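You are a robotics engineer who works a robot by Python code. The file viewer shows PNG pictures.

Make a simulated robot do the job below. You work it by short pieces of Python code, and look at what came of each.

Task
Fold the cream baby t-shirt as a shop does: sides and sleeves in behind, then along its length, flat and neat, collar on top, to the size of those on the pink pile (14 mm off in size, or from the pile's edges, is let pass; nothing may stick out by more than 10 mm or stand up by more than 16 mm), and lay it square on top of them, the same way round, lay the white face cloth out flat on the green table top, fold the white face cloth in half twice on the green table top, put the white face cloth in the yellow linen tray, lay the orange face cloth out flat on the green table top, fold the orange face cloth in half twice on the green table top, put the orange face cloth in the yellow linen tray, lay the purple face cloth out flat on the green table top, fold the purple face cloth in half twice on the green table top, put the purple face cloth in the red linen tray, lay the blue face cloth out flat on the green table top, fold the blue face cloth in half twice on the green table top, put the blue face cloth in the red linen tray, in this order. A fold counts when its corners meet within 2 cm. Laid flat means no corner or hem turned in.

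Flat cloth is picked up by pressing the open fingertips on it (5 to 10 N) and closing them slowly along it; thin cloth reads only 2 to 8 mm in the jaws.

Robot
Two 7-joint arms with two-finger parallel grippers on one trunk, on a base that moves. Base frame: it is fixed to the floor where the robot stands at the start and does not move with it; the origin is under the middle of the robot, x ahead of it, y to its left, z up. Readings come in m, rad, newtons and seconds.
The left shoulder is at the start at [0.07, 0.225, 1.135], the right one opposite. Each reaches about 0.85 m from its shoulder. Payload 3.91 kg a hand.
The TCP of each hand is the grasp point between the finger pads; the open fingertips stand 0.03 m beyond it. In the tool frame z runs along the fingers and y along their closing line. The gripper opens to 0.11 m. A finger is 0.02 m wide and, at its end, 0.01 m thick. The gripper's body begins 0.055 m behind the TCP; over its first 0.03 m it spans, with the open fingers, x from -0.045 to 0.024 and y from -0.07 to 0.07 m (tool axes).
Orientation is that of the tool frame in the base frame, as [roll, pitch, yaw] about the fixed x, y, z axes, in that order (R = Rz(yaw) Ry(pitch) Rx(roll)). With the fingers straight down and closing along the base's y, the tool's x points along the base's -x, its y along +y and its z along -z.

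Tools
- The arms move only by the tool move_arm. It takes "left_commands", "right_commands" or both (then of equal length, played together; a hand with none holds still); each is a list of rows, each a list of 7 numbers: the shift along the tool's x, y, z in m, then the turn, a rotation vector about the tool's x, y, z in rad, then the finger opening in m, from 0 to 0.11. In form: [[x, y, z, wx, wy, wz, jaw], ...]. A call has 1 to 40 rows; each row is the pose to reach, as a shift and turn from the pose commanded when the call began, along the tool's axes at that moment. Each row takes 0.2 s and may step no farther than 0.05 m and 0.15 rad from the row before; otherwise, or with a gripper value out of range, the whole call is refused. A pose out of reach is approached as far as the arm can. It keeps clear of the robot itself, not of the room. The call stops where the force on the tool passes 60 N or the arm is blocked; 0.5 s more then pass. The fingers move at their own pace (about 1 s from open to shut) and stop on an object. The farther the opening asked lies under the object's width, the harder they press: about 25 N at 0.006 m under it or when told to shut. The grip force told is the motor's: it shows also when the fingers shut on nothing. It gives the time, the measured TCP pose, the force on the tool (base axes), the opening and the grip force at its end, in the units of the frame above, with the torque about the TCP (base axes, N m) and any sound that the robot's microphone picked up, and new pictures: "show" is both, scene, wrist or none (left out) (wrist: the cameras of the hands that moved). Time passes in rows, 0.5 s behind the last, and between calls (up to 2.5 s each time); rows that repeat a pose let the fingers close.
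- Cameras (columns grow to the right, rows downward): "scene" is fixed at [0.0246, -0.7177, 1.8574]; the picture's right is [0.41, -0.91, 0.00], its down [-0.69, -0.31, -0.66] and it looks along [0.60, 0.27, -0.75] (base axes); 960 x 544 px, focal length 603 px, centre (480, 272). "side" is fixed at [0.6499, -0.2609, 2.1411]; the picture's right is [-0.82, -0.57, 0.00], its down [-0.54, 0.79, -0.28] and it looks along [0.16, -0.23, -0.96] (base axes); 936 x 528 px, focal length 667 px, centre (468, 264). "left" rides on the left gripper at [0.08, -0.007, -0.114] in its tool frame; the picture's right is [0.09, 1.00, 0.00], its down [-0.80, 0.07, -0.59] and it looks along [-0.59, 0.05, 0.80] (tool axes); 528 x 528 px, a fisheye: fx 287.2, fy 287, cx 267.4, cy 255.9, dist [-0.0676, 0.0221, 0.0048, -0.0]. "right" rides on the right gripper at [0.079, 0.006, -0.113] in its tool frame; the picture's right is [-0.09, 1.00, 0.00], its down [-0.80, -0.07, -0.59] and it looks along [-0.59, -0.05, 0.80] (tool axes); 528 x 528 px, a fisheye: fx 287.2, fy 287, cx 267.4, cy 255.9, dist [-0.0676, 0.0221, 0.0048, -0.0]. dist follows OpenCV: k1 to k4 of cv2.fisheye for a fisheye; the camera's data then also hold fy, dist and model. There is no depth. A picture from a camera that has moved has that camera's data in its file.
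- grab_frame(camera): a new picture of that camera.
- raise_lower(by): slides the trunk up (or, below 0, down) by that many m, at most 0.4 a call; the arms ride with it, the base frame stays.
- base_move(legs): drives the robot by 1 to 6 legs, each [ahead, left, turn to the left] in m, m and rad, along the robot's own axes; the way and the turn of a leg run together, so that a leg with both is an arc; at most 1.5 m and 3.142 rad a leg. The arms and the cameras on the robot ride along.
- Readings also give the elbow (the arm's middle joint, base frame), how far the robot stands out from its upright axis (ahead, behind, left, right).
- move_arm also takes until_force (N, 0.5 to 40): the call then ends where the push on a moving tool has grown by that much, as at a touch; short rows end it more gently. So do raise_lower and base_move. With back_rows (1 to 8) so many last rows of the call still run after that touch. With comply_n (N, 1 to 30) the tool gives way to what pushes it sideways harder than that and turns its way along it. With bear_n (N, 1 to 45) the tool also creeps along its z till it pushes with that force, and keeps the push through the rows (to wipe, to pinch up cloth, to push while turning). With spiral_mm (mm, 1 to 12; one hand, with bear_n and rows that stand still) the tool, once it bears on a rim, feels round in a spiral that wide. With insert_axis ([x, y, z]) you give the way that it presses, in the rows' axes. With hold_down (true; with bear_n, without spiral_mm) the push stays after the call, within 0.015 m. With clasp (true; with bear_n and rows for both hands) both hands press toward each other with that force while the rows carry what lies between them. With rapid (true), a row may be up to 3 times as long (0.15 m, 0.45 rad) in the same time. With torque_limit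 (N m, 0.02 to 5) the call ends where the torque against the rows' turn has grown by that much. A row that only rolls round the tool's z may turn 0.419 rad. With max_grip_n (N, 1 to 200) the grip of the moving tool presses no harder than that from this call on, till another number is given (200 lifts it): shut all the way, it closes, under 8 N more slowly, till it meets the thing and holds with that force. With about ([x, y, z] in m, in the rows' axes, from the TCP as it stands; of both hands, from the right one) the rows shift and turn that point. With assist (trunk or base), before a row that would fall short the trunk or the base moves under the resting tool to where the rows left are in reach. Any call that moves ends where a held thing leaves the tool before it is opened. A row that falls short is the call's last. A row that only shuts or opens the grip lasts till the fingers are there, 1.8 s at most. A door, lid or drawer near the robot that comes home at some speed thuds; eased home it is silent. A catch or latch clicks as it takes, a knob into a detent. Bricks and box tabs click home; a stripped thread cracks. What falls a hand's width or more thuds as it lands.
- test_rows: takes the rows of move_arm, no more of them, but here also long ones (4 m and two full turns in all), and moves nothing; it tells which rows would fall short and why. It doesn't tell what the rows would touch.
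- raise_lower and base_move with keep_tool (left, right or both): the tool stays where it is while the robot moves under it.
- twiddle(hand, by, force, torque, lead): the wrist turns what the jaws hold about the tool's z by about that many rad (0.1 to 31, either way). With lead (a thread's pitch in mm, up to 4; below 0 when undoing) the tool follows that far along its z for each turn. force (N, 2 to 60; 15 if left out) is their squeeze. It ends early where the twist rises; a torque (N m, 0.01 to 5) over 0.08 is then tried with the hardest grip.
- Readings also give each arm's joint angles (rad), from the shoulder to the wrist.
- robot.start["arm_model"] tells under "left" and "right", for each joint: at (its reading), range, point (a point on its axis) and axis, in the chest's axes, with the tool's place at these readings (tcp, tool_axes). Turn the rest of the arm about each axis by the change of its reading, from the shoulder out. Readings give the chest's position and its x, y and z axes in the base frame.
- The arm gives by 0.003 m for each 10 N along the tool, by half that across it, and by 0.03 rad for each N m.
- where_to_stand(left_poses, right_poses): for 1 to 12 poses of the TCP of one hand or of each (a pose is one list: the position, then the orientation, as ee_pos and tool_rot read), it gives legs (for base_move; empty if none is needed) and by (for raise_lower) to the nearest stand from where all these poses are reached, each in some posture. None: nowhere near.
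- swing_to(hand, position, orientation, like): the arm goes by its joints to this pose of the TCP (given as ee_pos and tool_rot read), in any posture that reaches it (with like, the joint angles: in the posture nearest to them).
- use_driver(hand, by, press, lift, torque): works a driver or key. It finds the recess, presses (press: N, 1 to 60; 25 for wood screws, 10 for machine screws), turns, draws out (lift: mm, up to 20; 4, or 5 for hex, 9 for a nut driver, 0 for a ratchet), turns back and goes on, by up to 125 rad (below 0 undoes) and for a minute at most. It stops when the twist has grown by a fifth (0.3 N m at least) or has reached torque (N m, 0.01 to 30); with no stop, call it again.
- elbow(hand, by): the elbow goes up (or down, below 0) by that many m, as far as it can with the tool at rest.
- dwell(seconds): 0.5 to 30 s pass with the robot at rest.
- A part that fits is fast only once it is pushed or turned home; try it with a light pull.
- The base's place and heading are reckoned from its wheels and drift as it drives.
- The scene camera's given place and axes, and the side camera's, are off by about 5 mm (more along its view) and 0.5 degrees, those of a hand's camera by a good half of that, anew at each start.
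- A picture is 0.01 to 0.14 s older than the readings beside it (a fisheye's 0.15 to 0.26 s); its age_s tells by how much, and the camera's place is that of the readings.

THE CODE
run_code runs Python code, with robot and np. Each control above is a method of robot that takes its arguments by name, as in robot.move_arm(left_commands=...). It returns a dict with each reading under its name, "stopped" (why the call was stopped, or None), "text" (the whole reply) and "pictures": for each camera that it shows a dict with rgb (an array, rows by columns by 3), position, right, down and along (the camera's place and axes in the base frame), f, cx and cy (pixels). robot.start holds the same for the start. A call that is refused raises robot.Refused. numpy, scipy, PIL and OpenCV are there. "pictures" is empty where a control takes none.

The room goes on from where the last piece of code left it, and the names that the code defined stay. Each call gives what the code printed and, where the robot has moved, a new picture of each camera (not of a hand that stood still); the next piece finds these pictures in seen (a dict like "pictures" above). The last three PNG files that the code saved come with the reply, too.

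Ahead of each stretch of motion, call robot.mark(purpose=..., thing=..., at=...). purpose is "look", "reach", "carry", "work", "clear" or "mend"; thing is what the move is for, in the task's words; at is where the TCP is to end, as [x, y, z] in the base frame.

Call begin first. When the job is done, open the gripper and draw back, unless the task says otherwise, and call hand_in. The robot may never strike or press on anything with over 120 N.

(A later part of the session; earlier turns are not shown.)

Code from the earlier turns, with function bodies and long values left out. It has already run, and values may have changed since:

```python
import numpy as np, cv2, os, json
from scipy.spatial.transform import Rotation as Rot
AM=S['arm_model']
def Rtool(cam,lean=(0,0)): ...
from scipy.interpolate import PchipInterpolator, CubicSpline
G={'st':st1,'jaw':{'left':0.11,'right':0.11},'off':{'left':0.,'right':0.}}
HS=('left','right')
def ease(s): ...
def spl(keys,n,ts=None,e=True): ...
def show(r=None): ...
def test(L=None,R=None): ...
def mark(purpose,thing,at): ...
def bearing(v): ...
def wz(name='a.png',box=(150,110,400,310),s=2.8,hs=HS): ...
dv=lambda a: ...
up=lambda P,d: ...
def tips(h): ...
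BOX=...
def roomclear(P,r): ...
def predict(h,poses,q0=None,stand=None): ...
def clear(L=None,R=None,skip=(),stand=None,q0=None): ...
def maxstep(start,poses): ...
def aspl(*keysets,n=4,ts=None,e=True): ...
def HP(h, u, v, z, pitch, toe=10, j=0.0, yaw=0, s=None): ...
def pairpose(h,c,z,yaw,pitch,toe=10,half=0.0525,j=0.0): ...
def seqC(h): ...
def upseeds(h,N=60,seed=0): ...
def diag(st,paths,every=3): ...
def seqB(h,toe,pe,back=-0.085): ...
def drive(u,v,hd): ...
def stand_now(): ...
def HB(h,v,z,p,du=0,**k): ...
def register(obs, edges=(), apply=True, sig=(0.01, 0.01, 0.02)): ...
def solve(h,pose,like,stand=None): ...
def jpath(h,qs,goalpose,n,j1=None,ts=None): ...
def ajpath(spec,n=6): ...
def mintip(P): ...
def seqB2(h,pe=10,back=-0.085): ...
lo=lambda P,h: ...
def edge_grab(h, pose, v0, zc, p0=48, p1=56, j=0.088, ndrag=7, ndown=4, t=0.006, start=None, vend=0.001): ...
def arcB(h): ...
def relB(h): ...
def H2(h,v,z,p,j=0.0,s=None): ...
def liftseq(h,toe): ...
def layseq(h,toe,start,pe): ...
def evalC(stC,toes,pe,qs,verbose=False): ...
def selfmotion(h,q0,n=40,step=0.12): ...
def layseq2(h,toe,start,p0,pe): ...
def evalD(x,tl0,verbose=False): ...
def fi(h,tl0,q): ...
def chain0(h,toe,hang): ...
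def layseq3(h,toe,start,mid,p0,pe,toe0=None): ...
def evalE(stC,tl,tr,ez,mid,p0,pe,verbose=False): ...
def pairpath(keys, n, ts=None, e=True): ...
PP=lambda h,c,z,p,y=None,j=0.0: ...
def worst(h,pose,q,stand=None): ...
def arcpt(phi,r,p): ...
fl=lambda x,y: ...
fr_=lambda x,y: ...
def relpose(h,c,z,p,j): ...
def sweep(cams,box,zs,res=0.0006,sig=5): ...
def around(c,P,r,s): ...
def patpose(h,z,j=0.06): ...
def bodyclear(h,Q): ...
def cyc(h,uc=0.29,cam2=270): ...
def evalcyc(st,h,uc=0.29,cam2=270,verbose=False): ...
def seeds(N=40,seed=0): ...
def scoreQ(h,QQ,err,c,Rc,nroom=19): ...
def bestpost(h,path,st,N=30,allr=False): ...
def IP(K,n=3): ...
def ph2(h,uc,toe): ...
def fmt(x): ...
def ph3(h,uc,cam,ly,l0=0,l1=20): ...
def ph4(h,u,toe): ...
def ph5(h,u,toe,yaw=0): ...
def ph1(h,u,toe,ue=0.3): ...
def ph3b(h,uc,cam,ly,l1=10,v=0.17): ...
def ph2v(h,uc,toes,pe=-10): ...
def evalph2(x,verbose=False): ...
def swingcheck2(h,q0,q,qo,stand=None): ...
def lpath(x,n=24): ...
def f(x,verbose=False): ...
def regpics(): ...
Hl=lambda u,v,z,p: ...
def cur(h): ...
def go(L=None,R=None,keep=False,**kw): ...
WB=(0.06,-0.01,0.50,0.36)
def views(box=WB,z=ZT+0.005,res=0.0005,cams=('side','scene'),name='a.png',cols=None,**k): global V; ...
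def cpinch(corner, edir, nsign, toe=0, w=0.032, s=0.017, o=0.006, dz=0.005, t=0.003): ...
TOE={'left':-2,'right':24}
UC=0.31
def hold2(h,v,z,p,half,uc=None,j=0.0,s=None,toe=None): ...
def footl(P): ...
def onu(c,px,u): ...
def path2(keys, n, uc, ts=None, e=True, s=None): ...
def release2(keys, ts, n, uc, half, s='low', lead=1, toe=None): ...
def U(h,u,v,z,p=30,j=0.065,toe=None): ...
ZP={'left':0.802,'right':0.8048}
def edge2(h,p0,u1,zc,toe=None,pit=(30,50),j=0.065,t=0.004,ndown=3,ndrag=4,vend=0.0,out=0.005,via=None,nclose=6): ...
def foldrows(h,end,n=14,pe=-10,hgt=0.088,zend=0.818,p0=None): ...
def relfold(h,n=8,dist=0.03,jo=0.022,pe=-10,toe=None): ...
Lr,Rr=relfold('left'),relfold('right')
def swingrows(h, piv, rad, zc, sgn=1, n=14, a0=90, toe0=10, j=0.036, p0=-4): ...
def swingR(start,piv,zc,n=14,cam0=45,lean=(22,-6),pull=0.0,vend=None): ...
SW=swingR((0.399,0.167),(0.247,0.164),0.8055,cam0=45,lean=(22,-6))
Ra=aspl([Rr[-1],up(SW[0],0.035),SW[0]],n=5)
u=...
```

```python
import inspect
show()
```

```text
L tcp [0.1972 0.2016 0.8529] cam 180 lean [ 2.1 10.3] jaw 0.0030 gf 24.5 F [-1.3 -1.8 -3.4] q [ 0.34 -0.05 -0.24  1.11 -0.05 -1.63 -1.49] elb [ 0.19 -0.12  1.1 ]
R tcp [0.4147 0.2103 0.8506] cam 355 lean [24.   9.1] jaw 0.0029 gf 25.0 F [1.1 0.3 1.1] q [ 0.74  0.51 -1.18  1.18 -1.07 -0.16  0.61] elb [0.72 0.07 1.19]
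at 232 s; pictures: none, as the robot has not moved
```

```python
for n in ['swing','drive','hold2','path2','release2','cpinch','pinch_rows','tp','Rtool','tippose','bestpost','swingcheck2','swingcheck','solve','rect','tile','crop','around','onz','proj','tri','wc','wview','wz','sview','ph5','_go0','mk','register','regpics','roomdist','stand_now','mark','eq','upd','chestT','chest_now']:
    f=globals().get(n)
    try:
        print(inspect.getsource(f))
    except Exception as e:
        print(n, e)
print(BOX, WB, ZP, UC, TOE, G['off'])
views(box=(0.05,0.55,-0.03,0.33),cams=('side','scene'),name='a.png')
```

```text
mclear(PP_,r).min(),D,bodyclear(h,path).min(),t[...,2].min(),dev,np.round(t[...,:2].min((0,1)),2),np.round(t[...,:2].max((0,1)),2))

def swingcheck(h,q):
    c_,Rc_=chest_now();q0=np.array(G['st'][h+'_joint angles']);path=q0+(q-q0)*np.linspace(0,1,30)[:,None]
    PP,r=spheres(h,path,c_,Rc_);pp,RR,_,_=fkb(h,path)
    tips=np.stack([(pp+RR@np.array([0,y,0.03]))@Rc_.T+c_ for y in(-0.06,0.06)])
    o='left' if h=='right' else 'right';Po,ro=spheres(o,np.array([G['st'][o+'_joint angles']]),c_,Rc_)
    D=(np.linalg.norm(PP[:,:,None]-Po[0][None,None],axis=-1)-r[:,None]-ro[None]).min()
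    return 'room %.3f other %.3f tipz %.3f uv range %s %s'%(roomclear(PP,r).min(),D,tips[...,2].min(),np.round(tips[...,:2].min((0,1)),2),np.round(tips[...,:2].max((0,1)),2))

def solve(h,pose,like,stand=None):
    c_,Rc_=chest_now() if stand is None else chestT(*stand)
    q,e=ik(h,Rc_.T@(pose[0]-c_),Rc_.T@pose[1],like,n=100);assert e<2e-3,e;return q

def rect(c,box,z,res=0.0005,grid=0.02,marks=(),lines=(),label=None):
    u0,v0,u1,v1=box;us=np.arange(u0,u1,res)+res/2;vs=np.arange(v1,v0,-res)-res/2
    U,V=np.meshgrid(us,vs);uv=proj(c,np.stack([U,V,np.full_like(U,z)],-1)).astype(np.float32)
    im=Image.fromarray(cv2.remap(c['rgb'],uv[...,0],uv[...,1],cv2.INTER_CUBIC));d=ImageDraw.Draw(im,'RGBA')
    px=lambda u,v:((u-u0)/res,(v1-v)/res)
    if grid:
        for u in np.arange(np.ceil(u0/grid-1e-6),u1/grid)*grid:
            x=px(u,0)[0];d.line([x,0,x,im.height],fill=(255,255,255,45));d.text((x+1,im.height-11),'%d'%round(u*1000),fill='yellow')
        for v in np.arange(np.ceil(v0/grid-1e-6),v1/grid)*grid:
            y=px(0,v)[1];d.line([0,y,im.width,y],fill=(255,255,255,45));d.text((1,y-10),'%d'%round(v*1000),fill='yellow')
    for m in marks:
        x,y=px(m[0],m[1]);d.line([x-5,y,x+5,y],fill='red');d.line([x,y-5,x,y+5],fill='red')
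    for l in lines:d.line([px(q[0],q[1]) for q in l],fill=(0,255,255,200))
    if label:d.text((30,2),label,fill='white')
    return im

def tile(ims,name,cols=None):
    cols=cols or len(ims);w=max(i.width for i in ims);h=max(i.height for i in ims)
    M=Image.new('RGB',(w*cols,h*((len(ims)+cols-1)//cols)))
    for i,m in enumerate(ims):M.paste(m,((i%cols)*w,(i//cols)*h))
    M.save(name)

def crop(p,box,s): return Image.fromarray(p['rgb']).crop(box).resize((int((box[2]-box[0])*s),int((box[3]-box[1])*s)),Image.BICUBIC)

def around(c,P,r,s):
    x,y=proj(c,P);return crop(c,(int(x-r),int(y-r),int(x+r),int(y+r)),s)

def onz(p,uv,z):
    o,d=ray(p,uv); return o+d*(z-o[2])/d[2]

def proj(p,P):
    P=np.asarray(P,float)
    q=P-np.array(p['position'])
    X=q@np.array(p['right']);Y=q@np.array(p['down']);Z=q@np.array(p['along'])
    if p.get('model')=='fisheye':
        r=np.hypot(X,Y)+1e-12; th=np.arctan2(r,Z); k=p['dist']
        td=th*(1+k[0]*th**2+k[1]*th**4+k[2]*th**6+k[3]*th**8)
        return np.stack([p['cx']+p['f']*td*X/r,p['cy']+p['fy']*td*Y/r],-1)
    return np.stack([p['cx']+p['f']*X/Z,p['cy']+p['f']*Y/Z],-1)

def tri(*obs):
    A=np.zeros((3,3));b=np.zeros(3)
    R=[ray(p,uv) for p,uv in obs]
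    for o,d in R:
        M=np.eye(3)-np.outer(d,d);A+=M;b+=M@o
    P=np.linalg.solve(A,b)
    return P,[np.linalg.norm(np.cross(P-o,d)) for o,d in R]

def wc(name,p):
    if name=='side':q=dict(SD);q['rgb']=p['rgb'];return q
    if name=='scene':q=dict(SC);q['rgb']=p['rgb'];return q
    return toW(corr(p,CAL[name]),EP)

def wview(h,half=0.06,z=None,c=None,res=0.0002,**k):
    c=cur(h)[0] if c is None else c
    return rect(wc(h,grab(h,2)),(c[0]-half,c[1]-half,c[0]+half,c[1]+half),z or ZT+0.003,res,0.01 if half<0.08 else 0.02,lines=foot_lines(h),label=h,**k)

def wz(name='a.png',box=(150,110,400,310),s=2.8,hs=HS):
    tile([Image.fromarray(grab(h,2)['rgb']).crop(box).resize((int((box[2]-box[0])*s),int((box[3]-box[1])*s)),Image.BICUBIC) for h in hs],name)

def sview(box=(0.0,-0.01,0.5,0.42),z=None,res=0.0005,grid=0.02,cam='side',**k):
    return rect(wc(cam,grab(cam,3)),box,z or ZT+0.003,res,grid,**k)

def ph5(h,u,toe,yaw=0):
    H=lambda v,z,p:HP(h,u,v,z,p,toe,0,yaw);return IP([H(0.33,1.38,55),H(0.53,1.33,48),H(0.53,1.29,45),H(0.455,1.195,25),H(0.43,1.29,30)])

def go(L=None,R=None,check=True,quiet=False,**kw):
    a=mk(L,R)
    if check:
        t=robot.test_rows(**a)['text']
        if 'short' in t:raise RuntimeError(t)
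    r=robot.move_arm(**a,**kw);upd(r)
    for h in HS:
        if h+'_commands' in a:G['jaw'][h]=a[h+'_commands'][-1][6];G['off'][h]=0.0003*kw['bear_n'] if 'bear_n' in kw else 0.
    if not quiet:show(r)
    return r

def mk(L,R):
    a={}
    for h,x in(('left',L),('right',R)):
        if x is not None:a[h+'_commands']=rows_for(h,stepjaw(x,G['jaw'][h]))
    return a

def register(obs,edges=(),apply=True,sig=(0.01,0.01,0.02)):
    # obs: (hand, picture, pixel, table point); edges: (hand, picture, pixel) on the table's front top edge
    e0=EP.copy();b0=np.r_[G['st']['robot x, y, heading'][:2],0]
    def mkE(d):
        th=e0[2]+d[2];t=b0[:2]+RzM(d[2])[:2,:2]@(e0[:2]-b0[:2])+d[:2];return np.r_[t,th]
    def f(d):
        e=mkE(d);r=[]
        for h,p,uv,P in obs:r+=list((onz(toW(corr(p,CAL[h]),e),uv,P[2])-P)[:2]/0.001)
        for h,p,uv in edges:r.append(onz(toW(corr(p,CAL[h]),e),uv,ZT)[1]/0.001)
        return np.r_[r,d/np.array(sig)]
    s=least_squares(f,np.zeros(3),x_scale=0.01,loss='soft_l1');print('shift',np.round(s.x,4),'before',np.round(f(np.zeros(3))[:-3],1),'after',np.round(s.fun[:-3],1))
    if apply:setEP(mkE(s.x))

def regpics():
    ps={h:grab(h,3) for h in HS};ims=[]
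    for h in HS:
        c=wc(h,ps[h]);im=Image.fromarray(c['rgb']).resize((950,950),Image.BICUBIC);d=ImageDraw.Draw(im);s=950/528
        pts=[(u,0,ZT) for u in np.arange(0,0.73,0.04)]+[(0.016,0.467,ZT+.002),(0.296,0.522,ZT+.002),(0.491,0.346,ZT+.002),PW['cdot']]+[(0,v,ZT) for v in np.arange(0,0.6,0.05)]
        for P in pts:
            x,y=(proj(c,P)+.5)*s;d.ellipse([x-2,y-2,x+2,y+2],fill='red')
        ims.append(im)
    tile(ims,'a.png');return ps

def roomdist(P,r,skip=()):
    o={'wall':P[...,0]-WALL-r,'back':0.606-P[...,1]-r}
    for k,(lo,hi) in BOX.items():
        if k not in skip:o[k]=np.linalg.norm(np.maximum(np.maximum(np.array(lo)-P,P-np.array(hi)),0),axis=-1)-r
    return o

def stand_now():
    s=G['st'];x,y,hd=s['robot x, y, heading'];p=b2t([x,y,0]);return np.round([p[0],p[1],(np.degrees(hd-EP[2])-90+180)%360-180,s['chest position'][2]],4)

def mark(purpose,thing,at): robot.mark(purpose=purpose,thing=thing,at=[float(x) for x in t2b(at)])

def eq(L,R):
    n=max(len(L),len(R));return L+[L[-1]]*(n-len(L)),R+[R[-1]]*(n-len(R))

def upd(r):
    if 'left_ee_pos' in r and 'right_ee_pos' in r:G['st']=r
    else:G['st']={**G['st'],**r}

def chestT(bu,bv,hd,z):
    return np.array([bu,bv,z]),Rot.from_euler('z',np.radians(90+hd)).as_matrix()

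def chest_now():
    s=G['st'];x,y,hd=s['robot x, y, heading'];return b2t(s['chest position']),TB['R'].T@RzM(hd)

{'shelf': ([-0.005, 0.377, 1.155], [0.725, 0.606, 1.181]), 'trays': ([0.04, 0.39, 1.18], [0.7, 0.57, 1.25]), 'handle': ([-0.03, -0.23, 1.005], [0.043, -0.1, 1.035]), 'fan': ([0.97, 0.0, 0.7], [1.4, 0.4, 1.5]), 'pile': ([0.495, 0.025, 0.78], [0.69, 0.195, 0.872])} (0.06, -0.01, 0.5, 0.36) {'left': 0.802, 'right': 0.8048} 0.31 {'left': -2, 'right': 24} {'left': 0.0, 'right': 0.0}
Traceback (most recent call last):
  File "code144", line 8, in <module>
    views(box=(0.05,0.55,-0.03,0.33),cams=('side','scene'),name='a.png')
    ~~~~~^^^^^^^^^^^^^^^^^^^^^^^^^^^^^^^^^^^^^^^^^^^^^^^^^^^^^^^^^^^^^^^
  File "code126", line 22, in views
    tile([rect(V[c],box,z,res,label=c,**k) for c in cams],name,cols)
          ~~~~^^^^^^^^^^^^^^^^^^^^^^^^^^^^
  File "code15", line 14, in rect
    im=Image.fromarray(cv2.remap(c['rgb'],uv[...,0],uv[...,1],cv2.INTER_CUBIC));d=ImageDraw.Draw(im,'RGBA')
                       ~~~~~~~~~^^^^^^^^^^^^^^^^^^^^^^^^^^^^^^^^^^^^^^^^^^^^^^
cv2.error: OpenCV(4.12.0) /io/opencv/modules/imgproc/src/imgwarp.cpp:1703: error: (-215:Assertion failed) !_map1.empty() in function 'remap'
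at 232 s; pictures: none, as the robot has not moved
```

```python
views(box=(0.05,-0.03,0.55,0.33),cams=('side','scene'),name='a.png',res=0.00055)
```

```text
at 232 s; pictures: a.png
```

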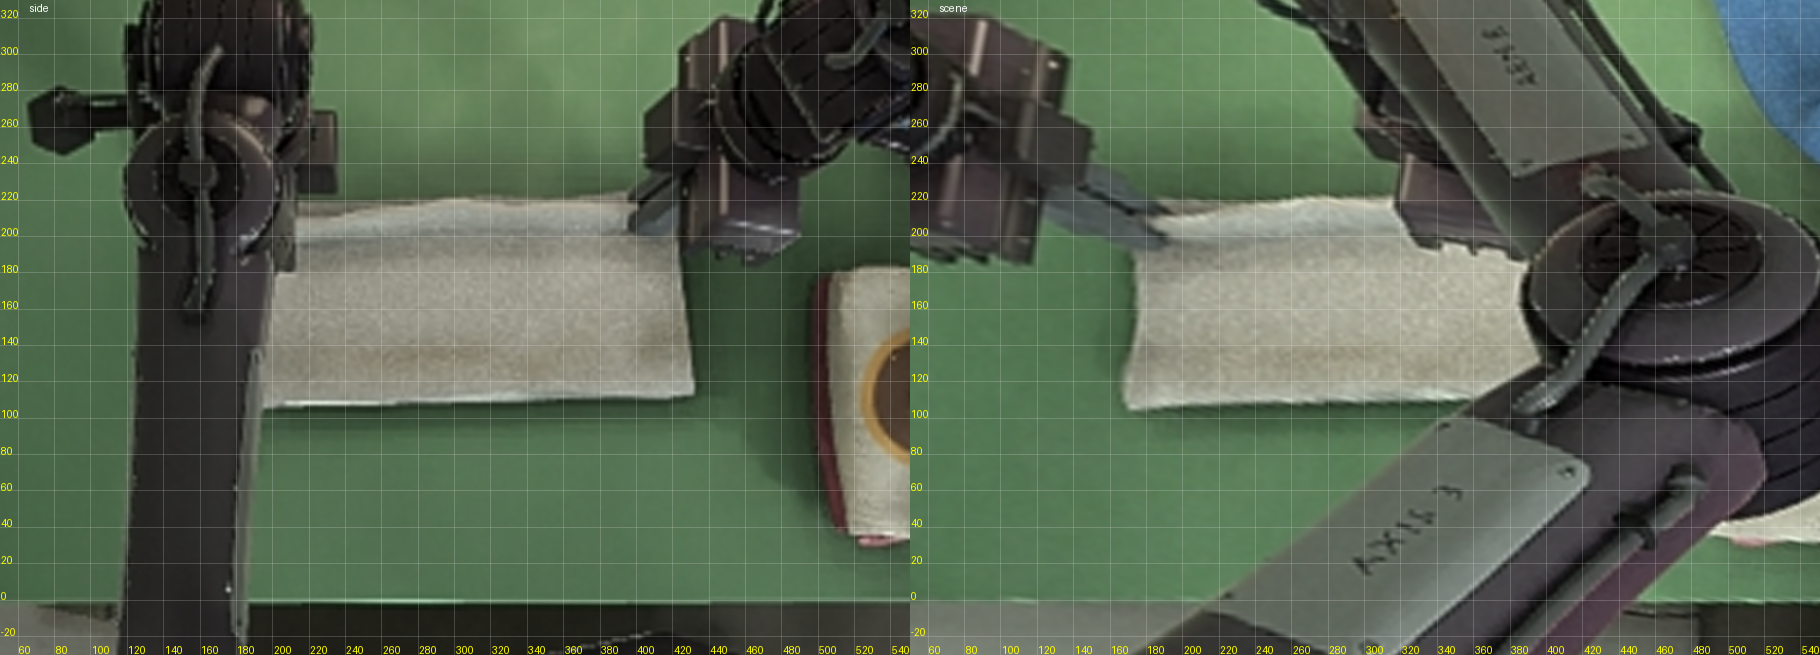

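```python
Lr,Rr=relfold('left'),relfold('right')
res=clear(Lr,Rr)
for h in HS: print(h,np.round(bodyclear(h,res[h][0]).min(),3))
mark('clear','white face cloth',Lr[-1][0])
go(Lr,Rr)
views(box=(0.1,0.03,0.5,0.33),cams=('side','scene','left','right'),name='a.png',res=0.0005,cols=2)
```

```text
left {} err 0.000 end q [ 0.46 -0.08 -0.23  1.02 -0.05 -1.66 -1.5 ] elb [ 0.19 -0.09  1.12]
  right {'shelf': '0.045@7/13', 'pile': '0.033@1/22'} err 0.000 end q [ 0.84  0.47 -1.17  1.08 -1.15 -0.12  0.6 ] elb [0.71 0.09 1.2 ]
  arms 0.158
left 0.024
right 0.055
  > left joints allow a turn about the tool's z of: [2.967, -2.443]
  > right joints allow a turn about the tool's z of: [3.142, -4.363]
  > stops so far: 1
L tcp [0.1979 0.2366 0.8844] cam 180 lean [2.  9.9] jaw 0.0260 gf 0.0 F [-2.9  0.4 -3.5] q [ 0.45 -0.08 -0.23  1.04 -0.06 -1.67 -1.49] elb [ 0.19 -0.09  1.12]
R tcp [0.415  0.2463 0.8828] cam 355 lean [24.   9.1] jaw 0.0258 gf 0.2 F [-0.1  0.9 -1.7] q [ 0.83  0.48 -1.16  1.11 -1.16 -0.13  0.61] elb [0.71 0.08 1.2 ]
at 234 s; pictures: scene, right, left, side, a.png
```

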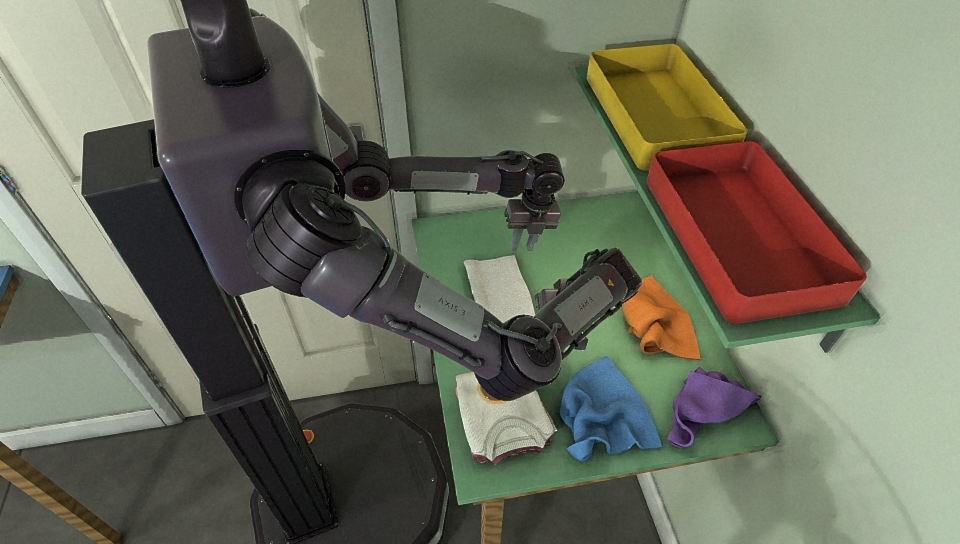

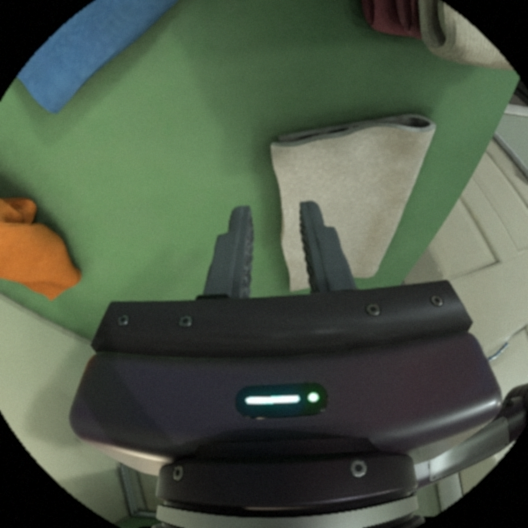

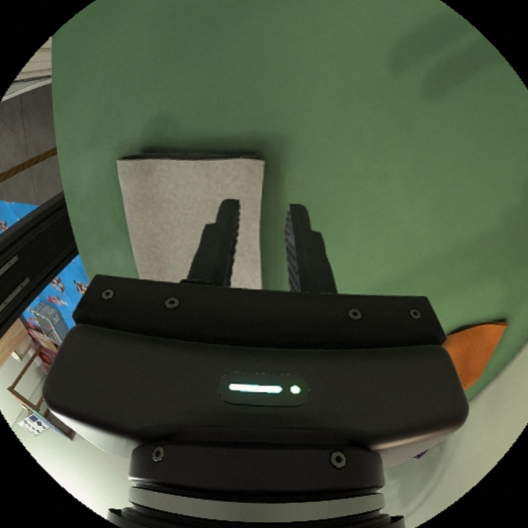

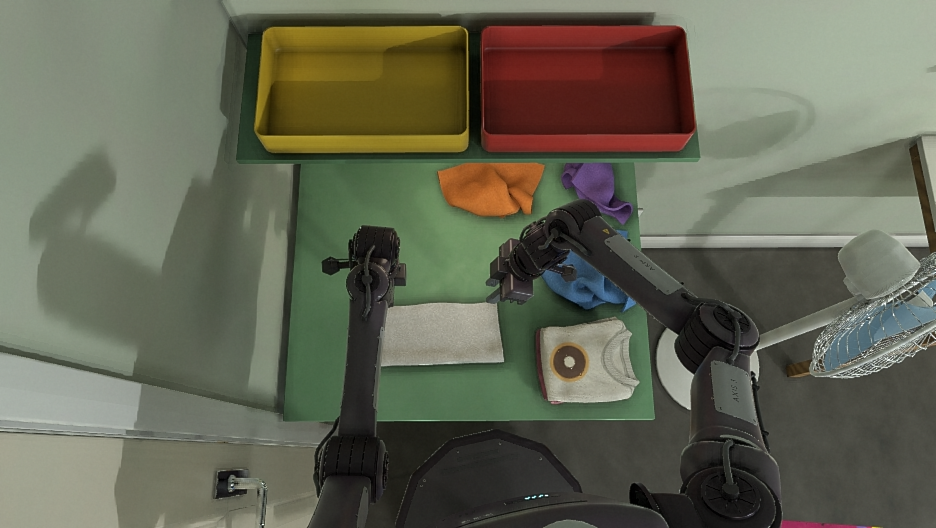

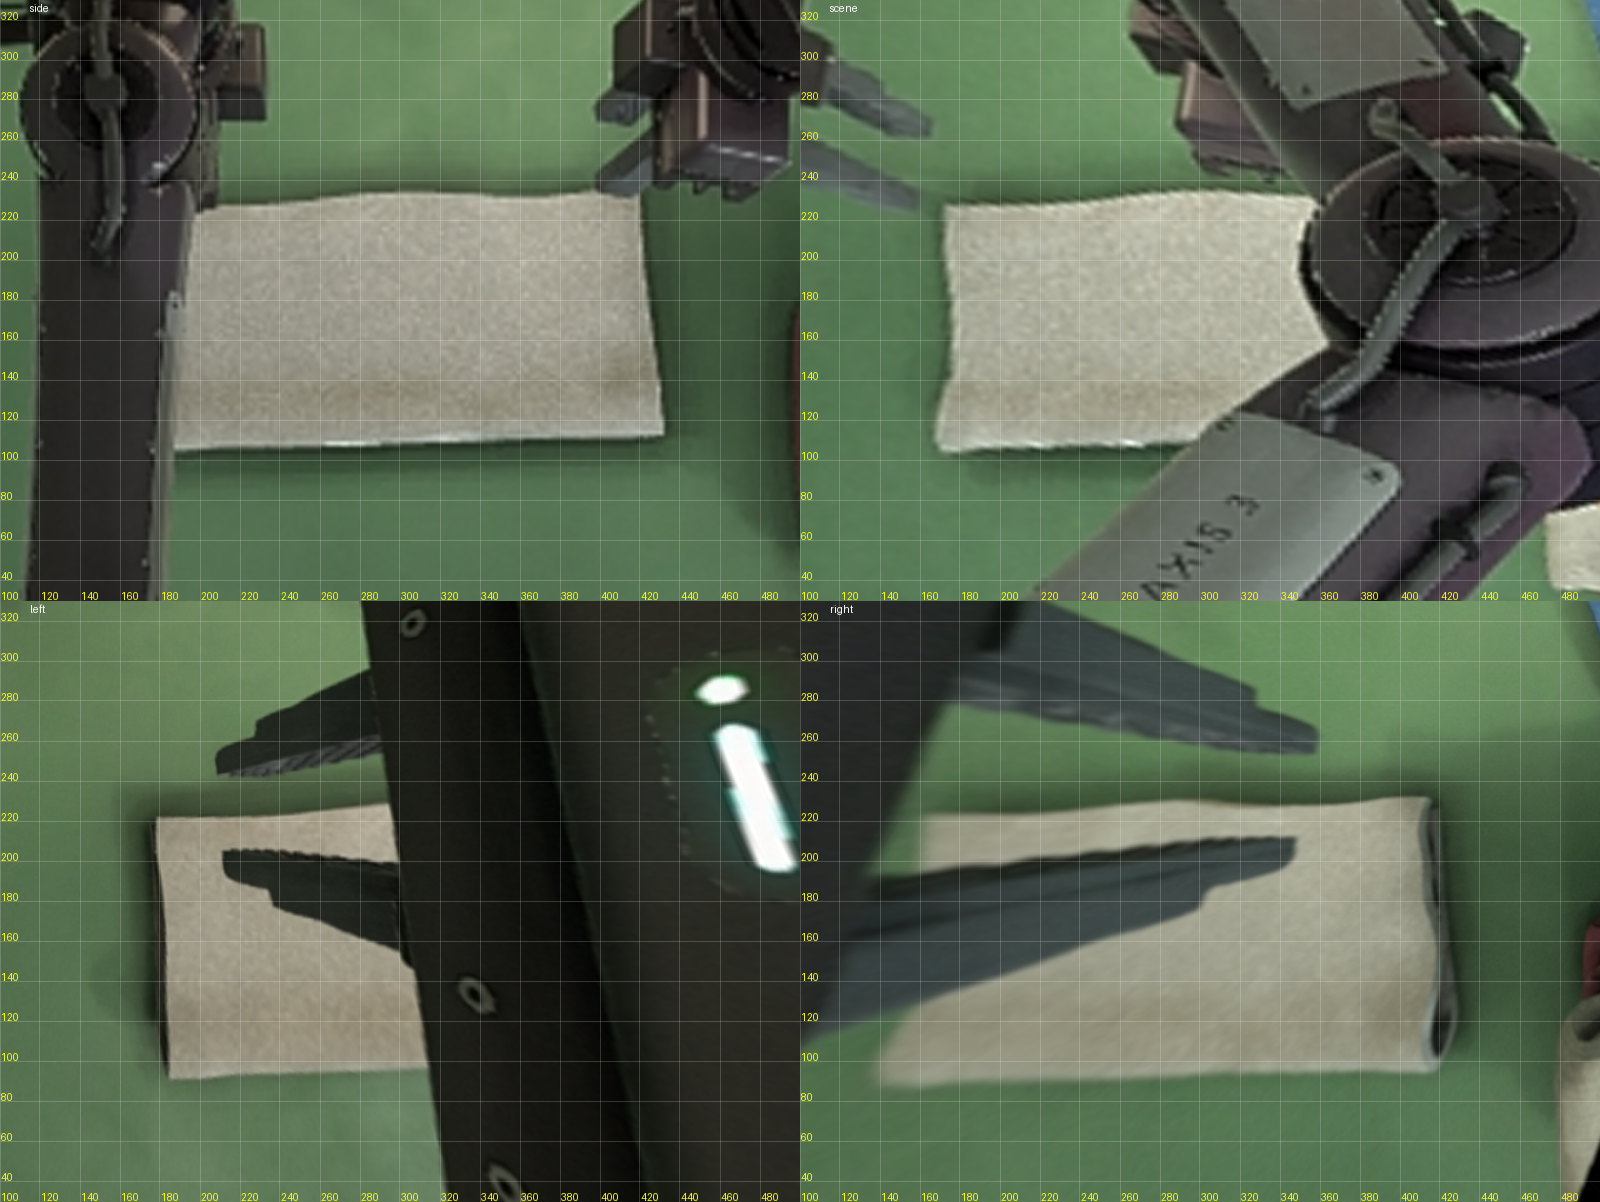

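```python
SW=swingR((0.399,0.167),(0.247,0.164),0.8055,cam0=45,lean=(22,-6))
Ra=aspl([cur('right'),up(SW[0],0.03),SW[0]],n=7)
print(len(Ra),maxstep(SW[0],SW[1:]))
for j,(p,R,jj) in enumerate(Ra):print(np.round(p+R[:,2]*0.03,3),round(jj,3))
res=clear(None,Ra+SW[1:])
print(np.round(bodyclear('right',res['right'][0]).min(),3))
lim=np.array([j['range'] for j in robot.start['arm_model']['right']['joints']]) if 'joints' in robot.start['arm_model']['right'] else None
print(lim)
print(np.round(res['right'][0][::3],2))
print(test(None,Ra+SW[1:]))
```

```text
13 1.0499754317557946
[0.402 0.236 0.856] 0.024
[0.401 0.228 0.855] 0.021
[0.399 0.218 0.855] 0.018
[0.397 0.207 0.854] 0.014
[0.395 0.196 0.853] 0.01
[0.393 0.186 0.852] 0.007
[0.391 0.178 0.85 ] 0.004
[0.39  0.172 0.848] 0.002
[0.389 0.169 0.845] 0.001
[0.388 0.167 0.842] 0.0
[0.388 0.166 0.839] 0.0
[0.388 0.166 0.822] 0.0
[0.388 0.166 0.81 ] 0.0
  right {'shelf': '0.052@0/13', 'pile': '0.021@12/21'} err 0.000 end q [ 0.21  0.2  -1.17  1.52 -0.41 -0.97  1.06] elb [ 0.66 -0.07  1.09]
  arms 0.069
0.041
None
[[ 0.83  0.49 -1.17  1.13 -1.14 -0.14  0.57]
 [ 0.79  0.58 -1.26  1.39 -1.01 -0.28  0.38]
 [ 0.76  0.65 -1.36  1.58 -0.85 -0.41  0.12]
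 [ 0.74  0.67 -1.42  1.62 -0.75 -0.46 -0.02]
 [ 0.71  0.63 -1.45  1.53 -0.66 -0.44 -0.1 ]
 [ 0.62  0.65 -1.41  1.62 -0.64 -0.53  0.13]
 [ 0.47  0.61 -1.34  1.69 -0.6  -0.68  0.47]
 [ 0.33  0.46 -1.27  1.68 -0.53 -0.84  0.79]
 [ 0.24  0.28 -1.21  1.58 -0.45 -0.94  0.99]]
every row is in reach
at 234 s; pictures: scene, side
```

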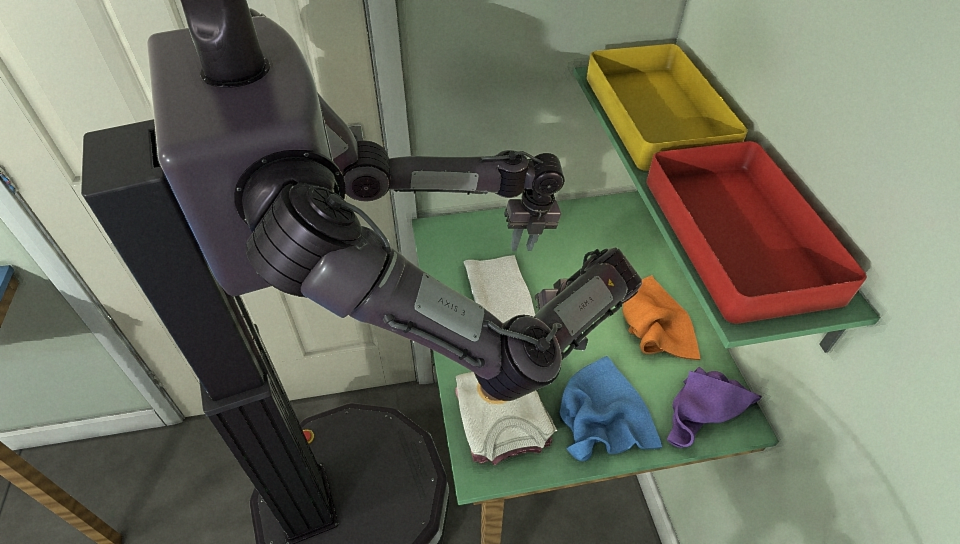

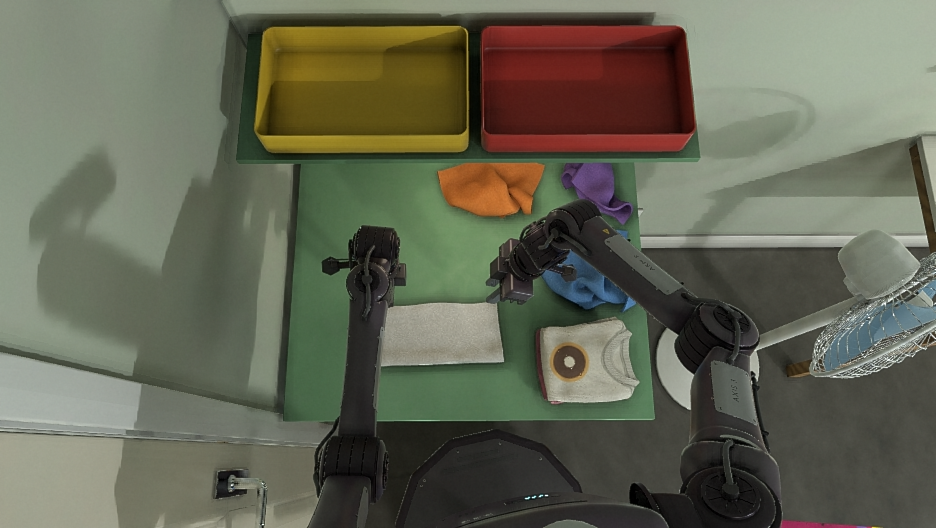

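```python
def tipof(P):return P[0]+P[1][:,2]*0.03
def flow(a,vias,b,n=None,rf=0.85,jf=0.7,nmin=4):
    # fingertip path through vias; the turn and the jaw run along with it
    K=np.array([tipof(a)]+[np.array(v,float) for v in vias]+[tipof(b)]);d=np.linalg.norm(np.diff(K,axis=0),axis=1)+1e-5;ts=np.r_[0,np.cumsum(d)]/d.sum()
    rv=Rot.from_matrix(b[1]@a[1].T).as_rotvec();m=n or nmin
    while True:
        t=np.arange(1,m+1)/m;s=0.75*ease(t)+0.25*t;X=PchipInterpolator(ts,K)(s);r=np.minimum(1,t/rf);r=0.4*ease(r)+0.6*r;o=[]
        for x,ri,ti in zip(X,r,t):
            R=Rot.from_rotvec(rv*ri).as_matrix()@a[1];o.append((x-R[:,2]*0.03,R,a[2]+(b[2]-a[2])*min(1,ti/jf)))
        if n or maxstep(a,o)<=1.02:return o
        m+=1
SW=swingR((0.399,0.167),(0.247,0.164),0.8055,n=15,cam0=45,lean=(22,-6))
Ra=flow(cur('right'),[(0.392,0.185,0.846)],SW[0])
print(len(Ra),[tuple(np.round(tipof(x),3)) for x in Ra])
res=clear(None,Ra)
mark('reach','white face cloth',Ra[-1][0])
go(None,Ra+[Ra[-1]],keep=True)
wz('a.png',hs=('right',),box=(100,60,460,330))
```

```text
9 [(np.float64(0.402), np.float64(0.235), np.float64(0.856)), (np.float64(0.399), np.float64(0.224), np.float64(0.855)), (np.float64(0.397), np.float64(0.21), np.float64(0.853)), (np.float64(0.394), np.float64(0.197), np.float64(0.85)), (np.float64(0.392), np.float64(0.186), np.float64(0.846)), (np.float64(0.391), np.float64(0.177), np.float64(0.839)), (np.float64(0.389), np.float64(0.171), np.float64(0.827)), (np.float64(0.389), np.float64(0.168), np.float64(0.816)), (np.float64(0.388), np.float64(0.166), np.float64(0.81))]
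  right {'shelf': '0.055@0/13', 'pile': '0.021@8/21'} err 0.000 end q [ 0.71  0.63 -1.45  1.53 -0.66 -0.43 -0.1 ] elb [0.75 0.05 1.19]
  arms 0.123
  > right joints allow a turn about the tool's z of: [4.538, -3.491]
  > stops so far: 1
L tcp [0.1979 0.237  0.8842] cam 180 lean [2.  9.8] jaw 0.0260 gf 0.0 F [-2.6  0.3 -3.5] q [ 0.45 -0.08 -0.23  1.04 -0.06 -1.67 -1.49] elb [ 0.19 -0.09  1.12]
R tcp [0.3992 0.1634 0.8384] cam 47 lean [21.8 -5.8] jaw 0.0000 gf 19.6 F [1.8 4.4 2.6] q [ 0.74  0.64 -1.48  1.55 -0.66 -0.44 -0.07] elb [0.76 0.06 1.19]
at 236 s; pictures: scene, right, side, a.png
```

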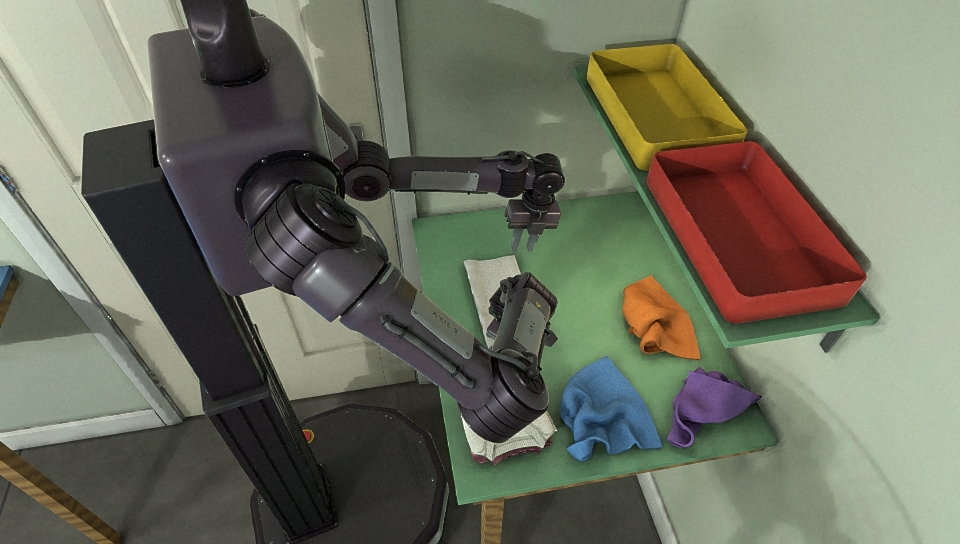

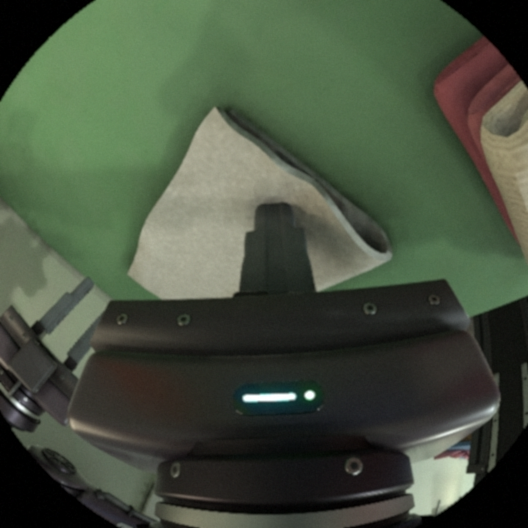

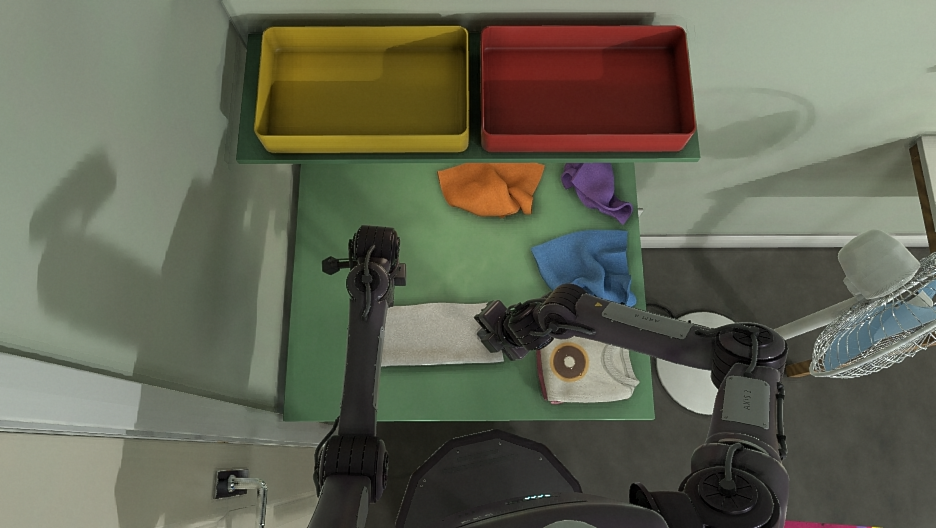

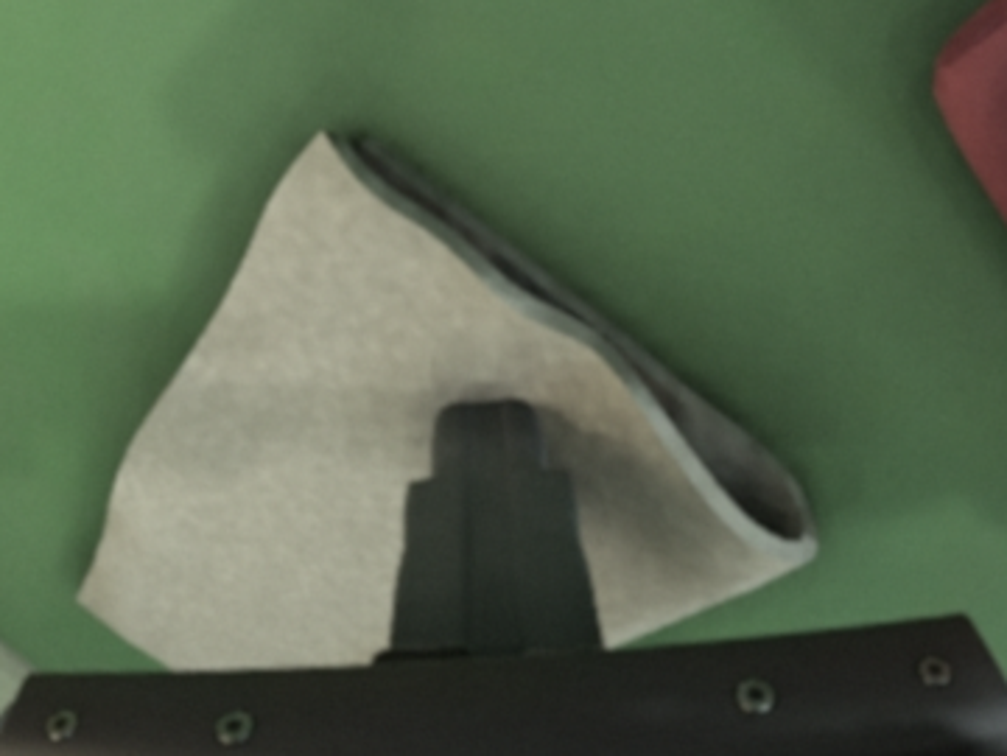

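```python
mark('work','white face cloth',SW[-1][0])
go(None,SW[1:8],keep=True)
views(box=(0.1,-0.03,0.5,0.30),cams=('side','scene','left','right'),name='a.png',res=0.0005,cols=2)
```

```text
> right joints allow a turn about the tool's z of: [3.84, -4.363]
  > stops so far: 1
L tcp [0.1977 0.2367 0.8843] cam 180 lean [2.  9.8] jaw 0.0260 gf 0.0 F [-2.8 -0.3 -3.5] q [ 0.45 -0.08 -0.23  1.04 -0.06 -1.67 -1.49] elb [ 0.19 -0.09  1.12]
R tcp [0.3658 0.0663 0.8383] cam 5 lean [22.  -5.7] jaw 0.0000 gf 19.3 F [1.2 3.7 0.8] q [ 0.46  0.6  -1.34  1.72 -0.59 -0.71  0.55] elb [0.76 0.   1.15]
at 238 s; pictures: scene, right, side, a.png
```

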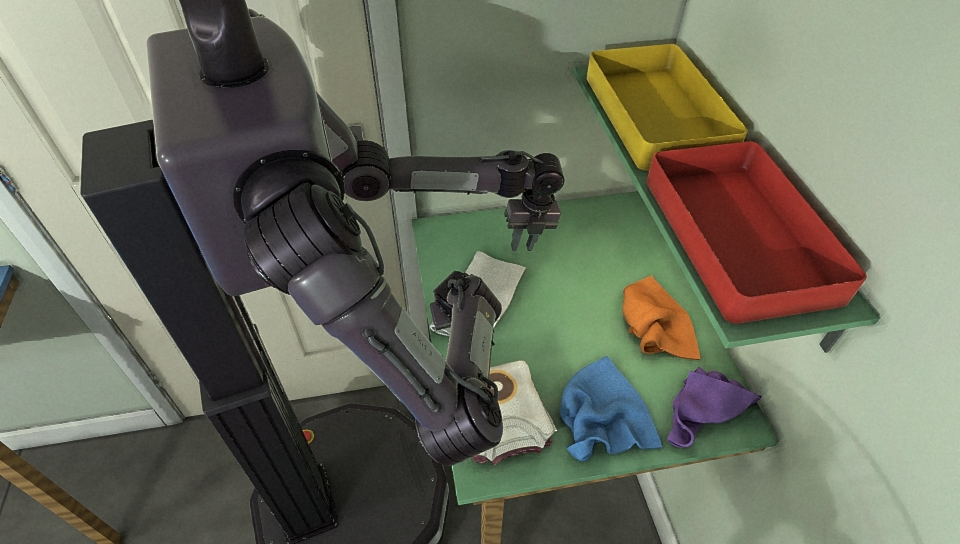

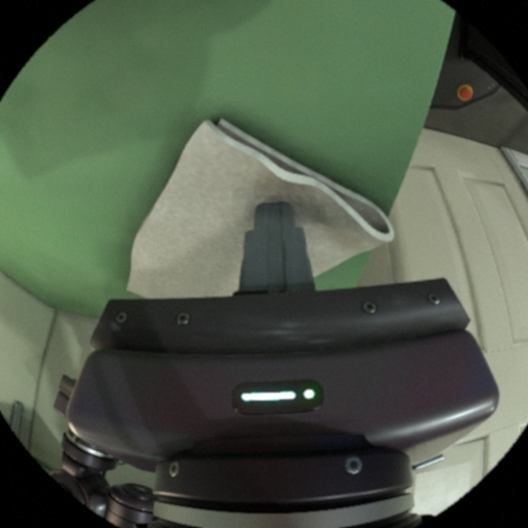

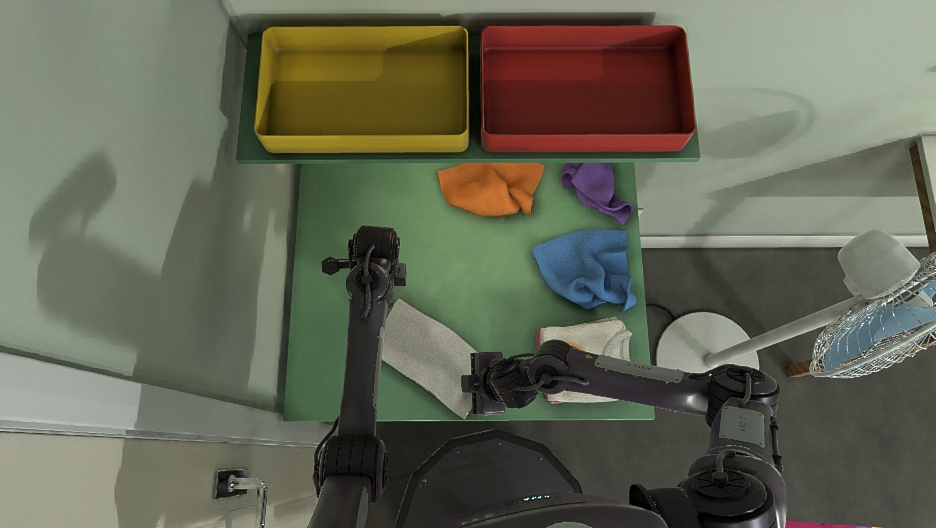

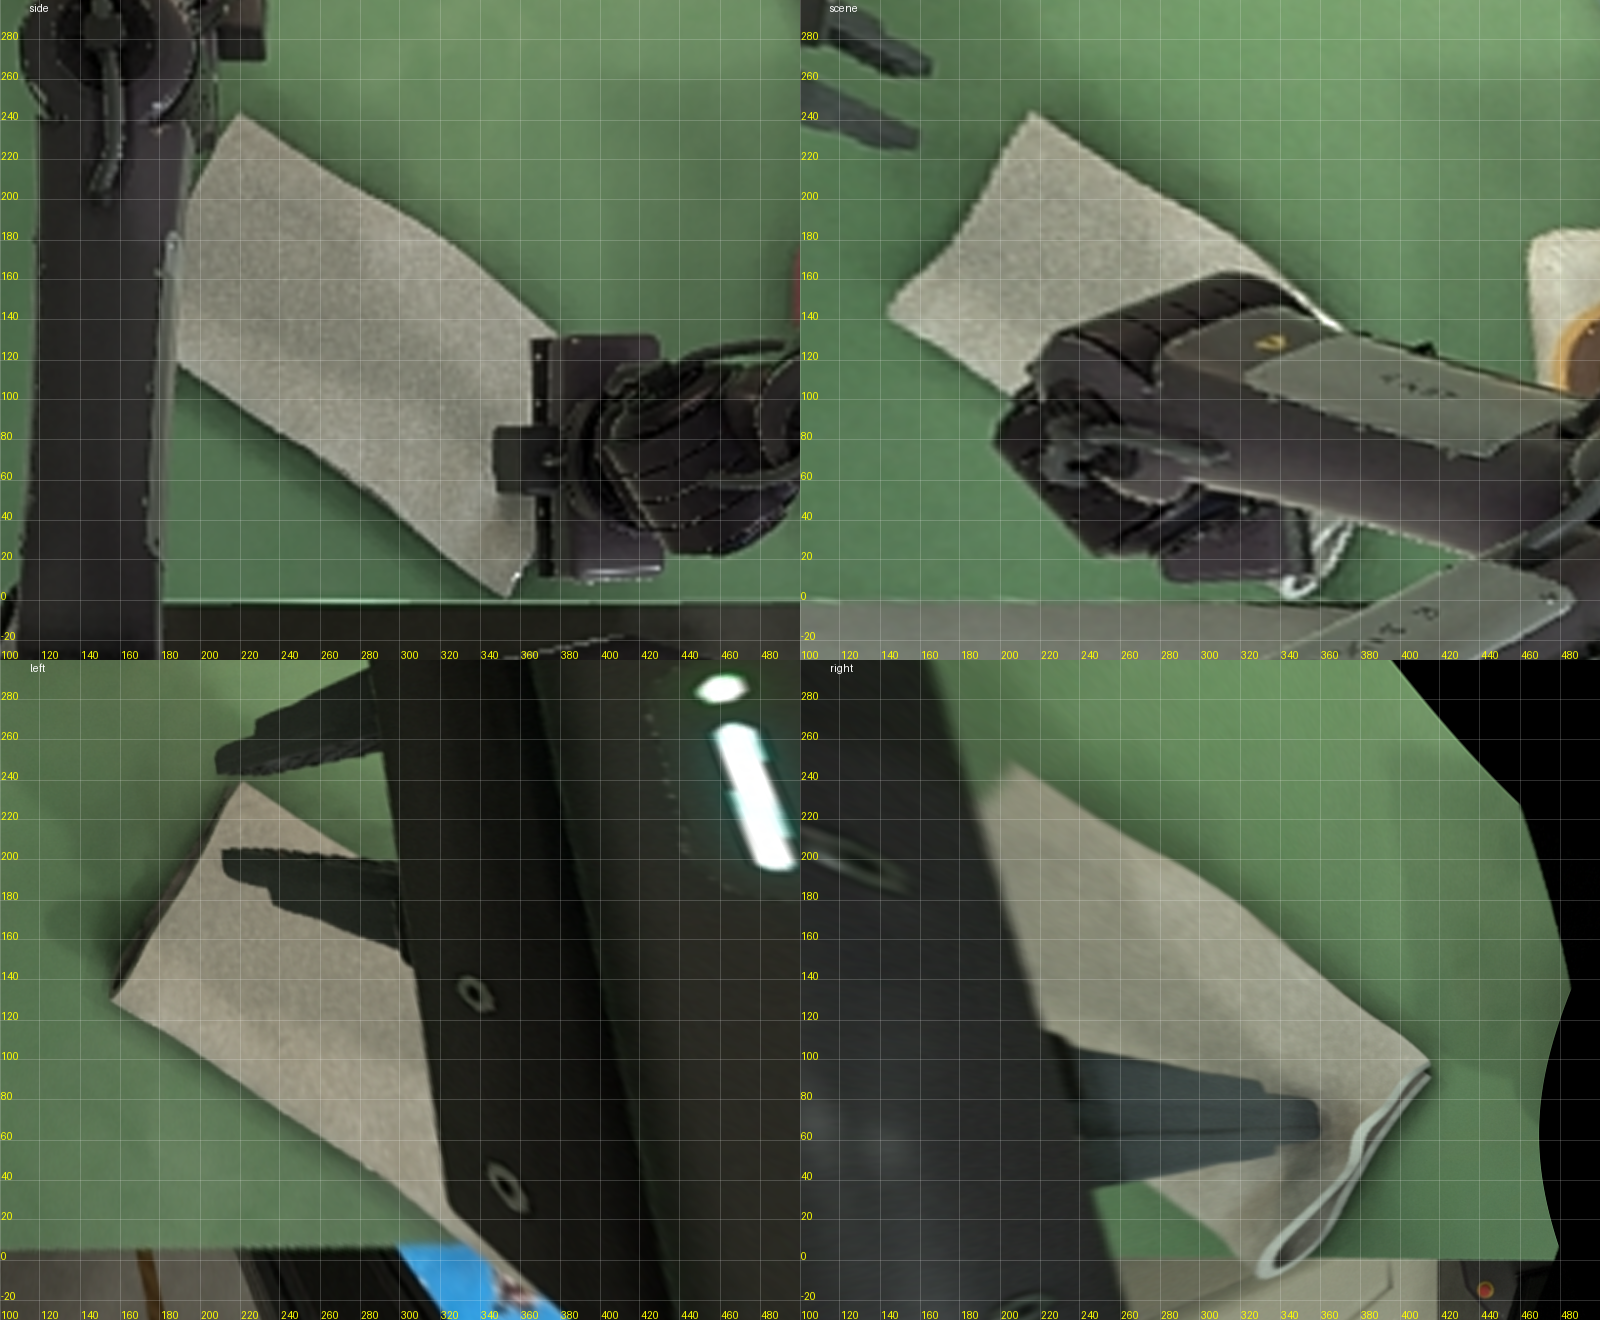

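```python
def swingK(keys,zc,n,lean=(22,-6),e=0.5):
    # keys: (u,v,cam) of the contact point
    K=np.array(keys,float);d=np.linalg.norm(np.diff(K[:,:2],axis=0),axis=1);ts=np.r_[0,np.cumsum(d)]/d.sum();s=np.arange(1,n+1)/n;s=e*ease(s)+(1-e)*s;o=[]
    for x in PchipInterpolator(ts,K)(s):
        R=Rtool(x[2],lean);cs_=np.array([R@np.array([a,b,0]) for a in(-.009,.009) for b in(-.008,.008)]);w=np.exp(-cs_[:,2]/0.001);c=(cs_*w[:,None]).sum(0)/w.sum()
        o.append((np.r_[x[:2]-c[:2],zc-cs_[:,2].min()]-R[:,2]*0.03,R,0.0))
    return o
def contact(P):
    R=P[1];cs_=np.array([R@np.array([a,b,0]) for a in(-.009,.009) for b in(-.008,.008)]);w=np.exp(-cs_[:,2]/0.001);return tipof(P)+(cs_*w[:,None]).sum(0)/w.sum()
c0=contact(cur('right'));print(c0)
piv=np.array([0.213,0.172]);a0=bearing(c0[:2]-piv);r0=np.linalg.norm(c0[:2]-piv);print(a0,r0)
keys=[(*(piv+(r0+(0.166-r0)*s)*dv(a0+(-90-a0)*s)),4.5-55*s) for s in np.linspace(0,1,6)]
print(np.round(keys,3))
S2=swingK(keys,0.8055,11)
res=clear(None,S2);print(maxstep(cur('right'),S2),np.round(bodyclear('right',res['right'][0]).min(),3))
```

```text
[0.3626 0.0653 0.8057]
-35.49752825336419 0.1837790129363072
[[  0.363   0.065   4.5  ]
 [  0.337   0.041  -6.5  ]
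 [  0.308   0.023 -17.5  ]
 [  0.277   0.011 -28.5  ]
 [  0.245   0.006 -39.5  ]
 [  0.213   0.006 -50.5  ]]
  right {'pile': '0.021@0/22'} err 0.000 end q [ 0.22  0.1  -1.18  1.43 -0.36 -0.99  1.08] elb [ 0.63 -0.07  1.09]
  arms 0.045
0.7769042467514029 0.032
at 238 s; pictures: none, as the robot has not moved
```

```python
mark('work','white face cloth',S2[-1][0])
go(None,S2,keep=True)
views(box=(0.05,-0.06,0.42,0.28),cams=('side','scene','left','right'),name='a.png',res=0.0005,cols=2)
```

```text
> right joints allow a turn about the tool's z of: [1.571, -4.014]
  > stops so far: 1
L tcp [0.1969 0.2366 0.8846] cam 180 lean [2.  9.8] jaw 0.0260 gf 0.0 F [-2.4 -0.2 -3.2] q [ 0.45 -0.08 -0.23  1.04 -0.06 -1.67 -1.49] elb [ 0.19 -0.09  1.12]
R tcp [0.2136 0.0028 0.8384] cam 307 lean [21.7 -5.5] jaw 0.0000 gf 19.6 F [0.9 1.7 0.8] q [ 0.22  0.1  -1.18  1.44 -0.36 -1.    1.09] elb [ 0.63 -0.07  1.09]
at 240 s; pictures: scene, right, side, a.png
```

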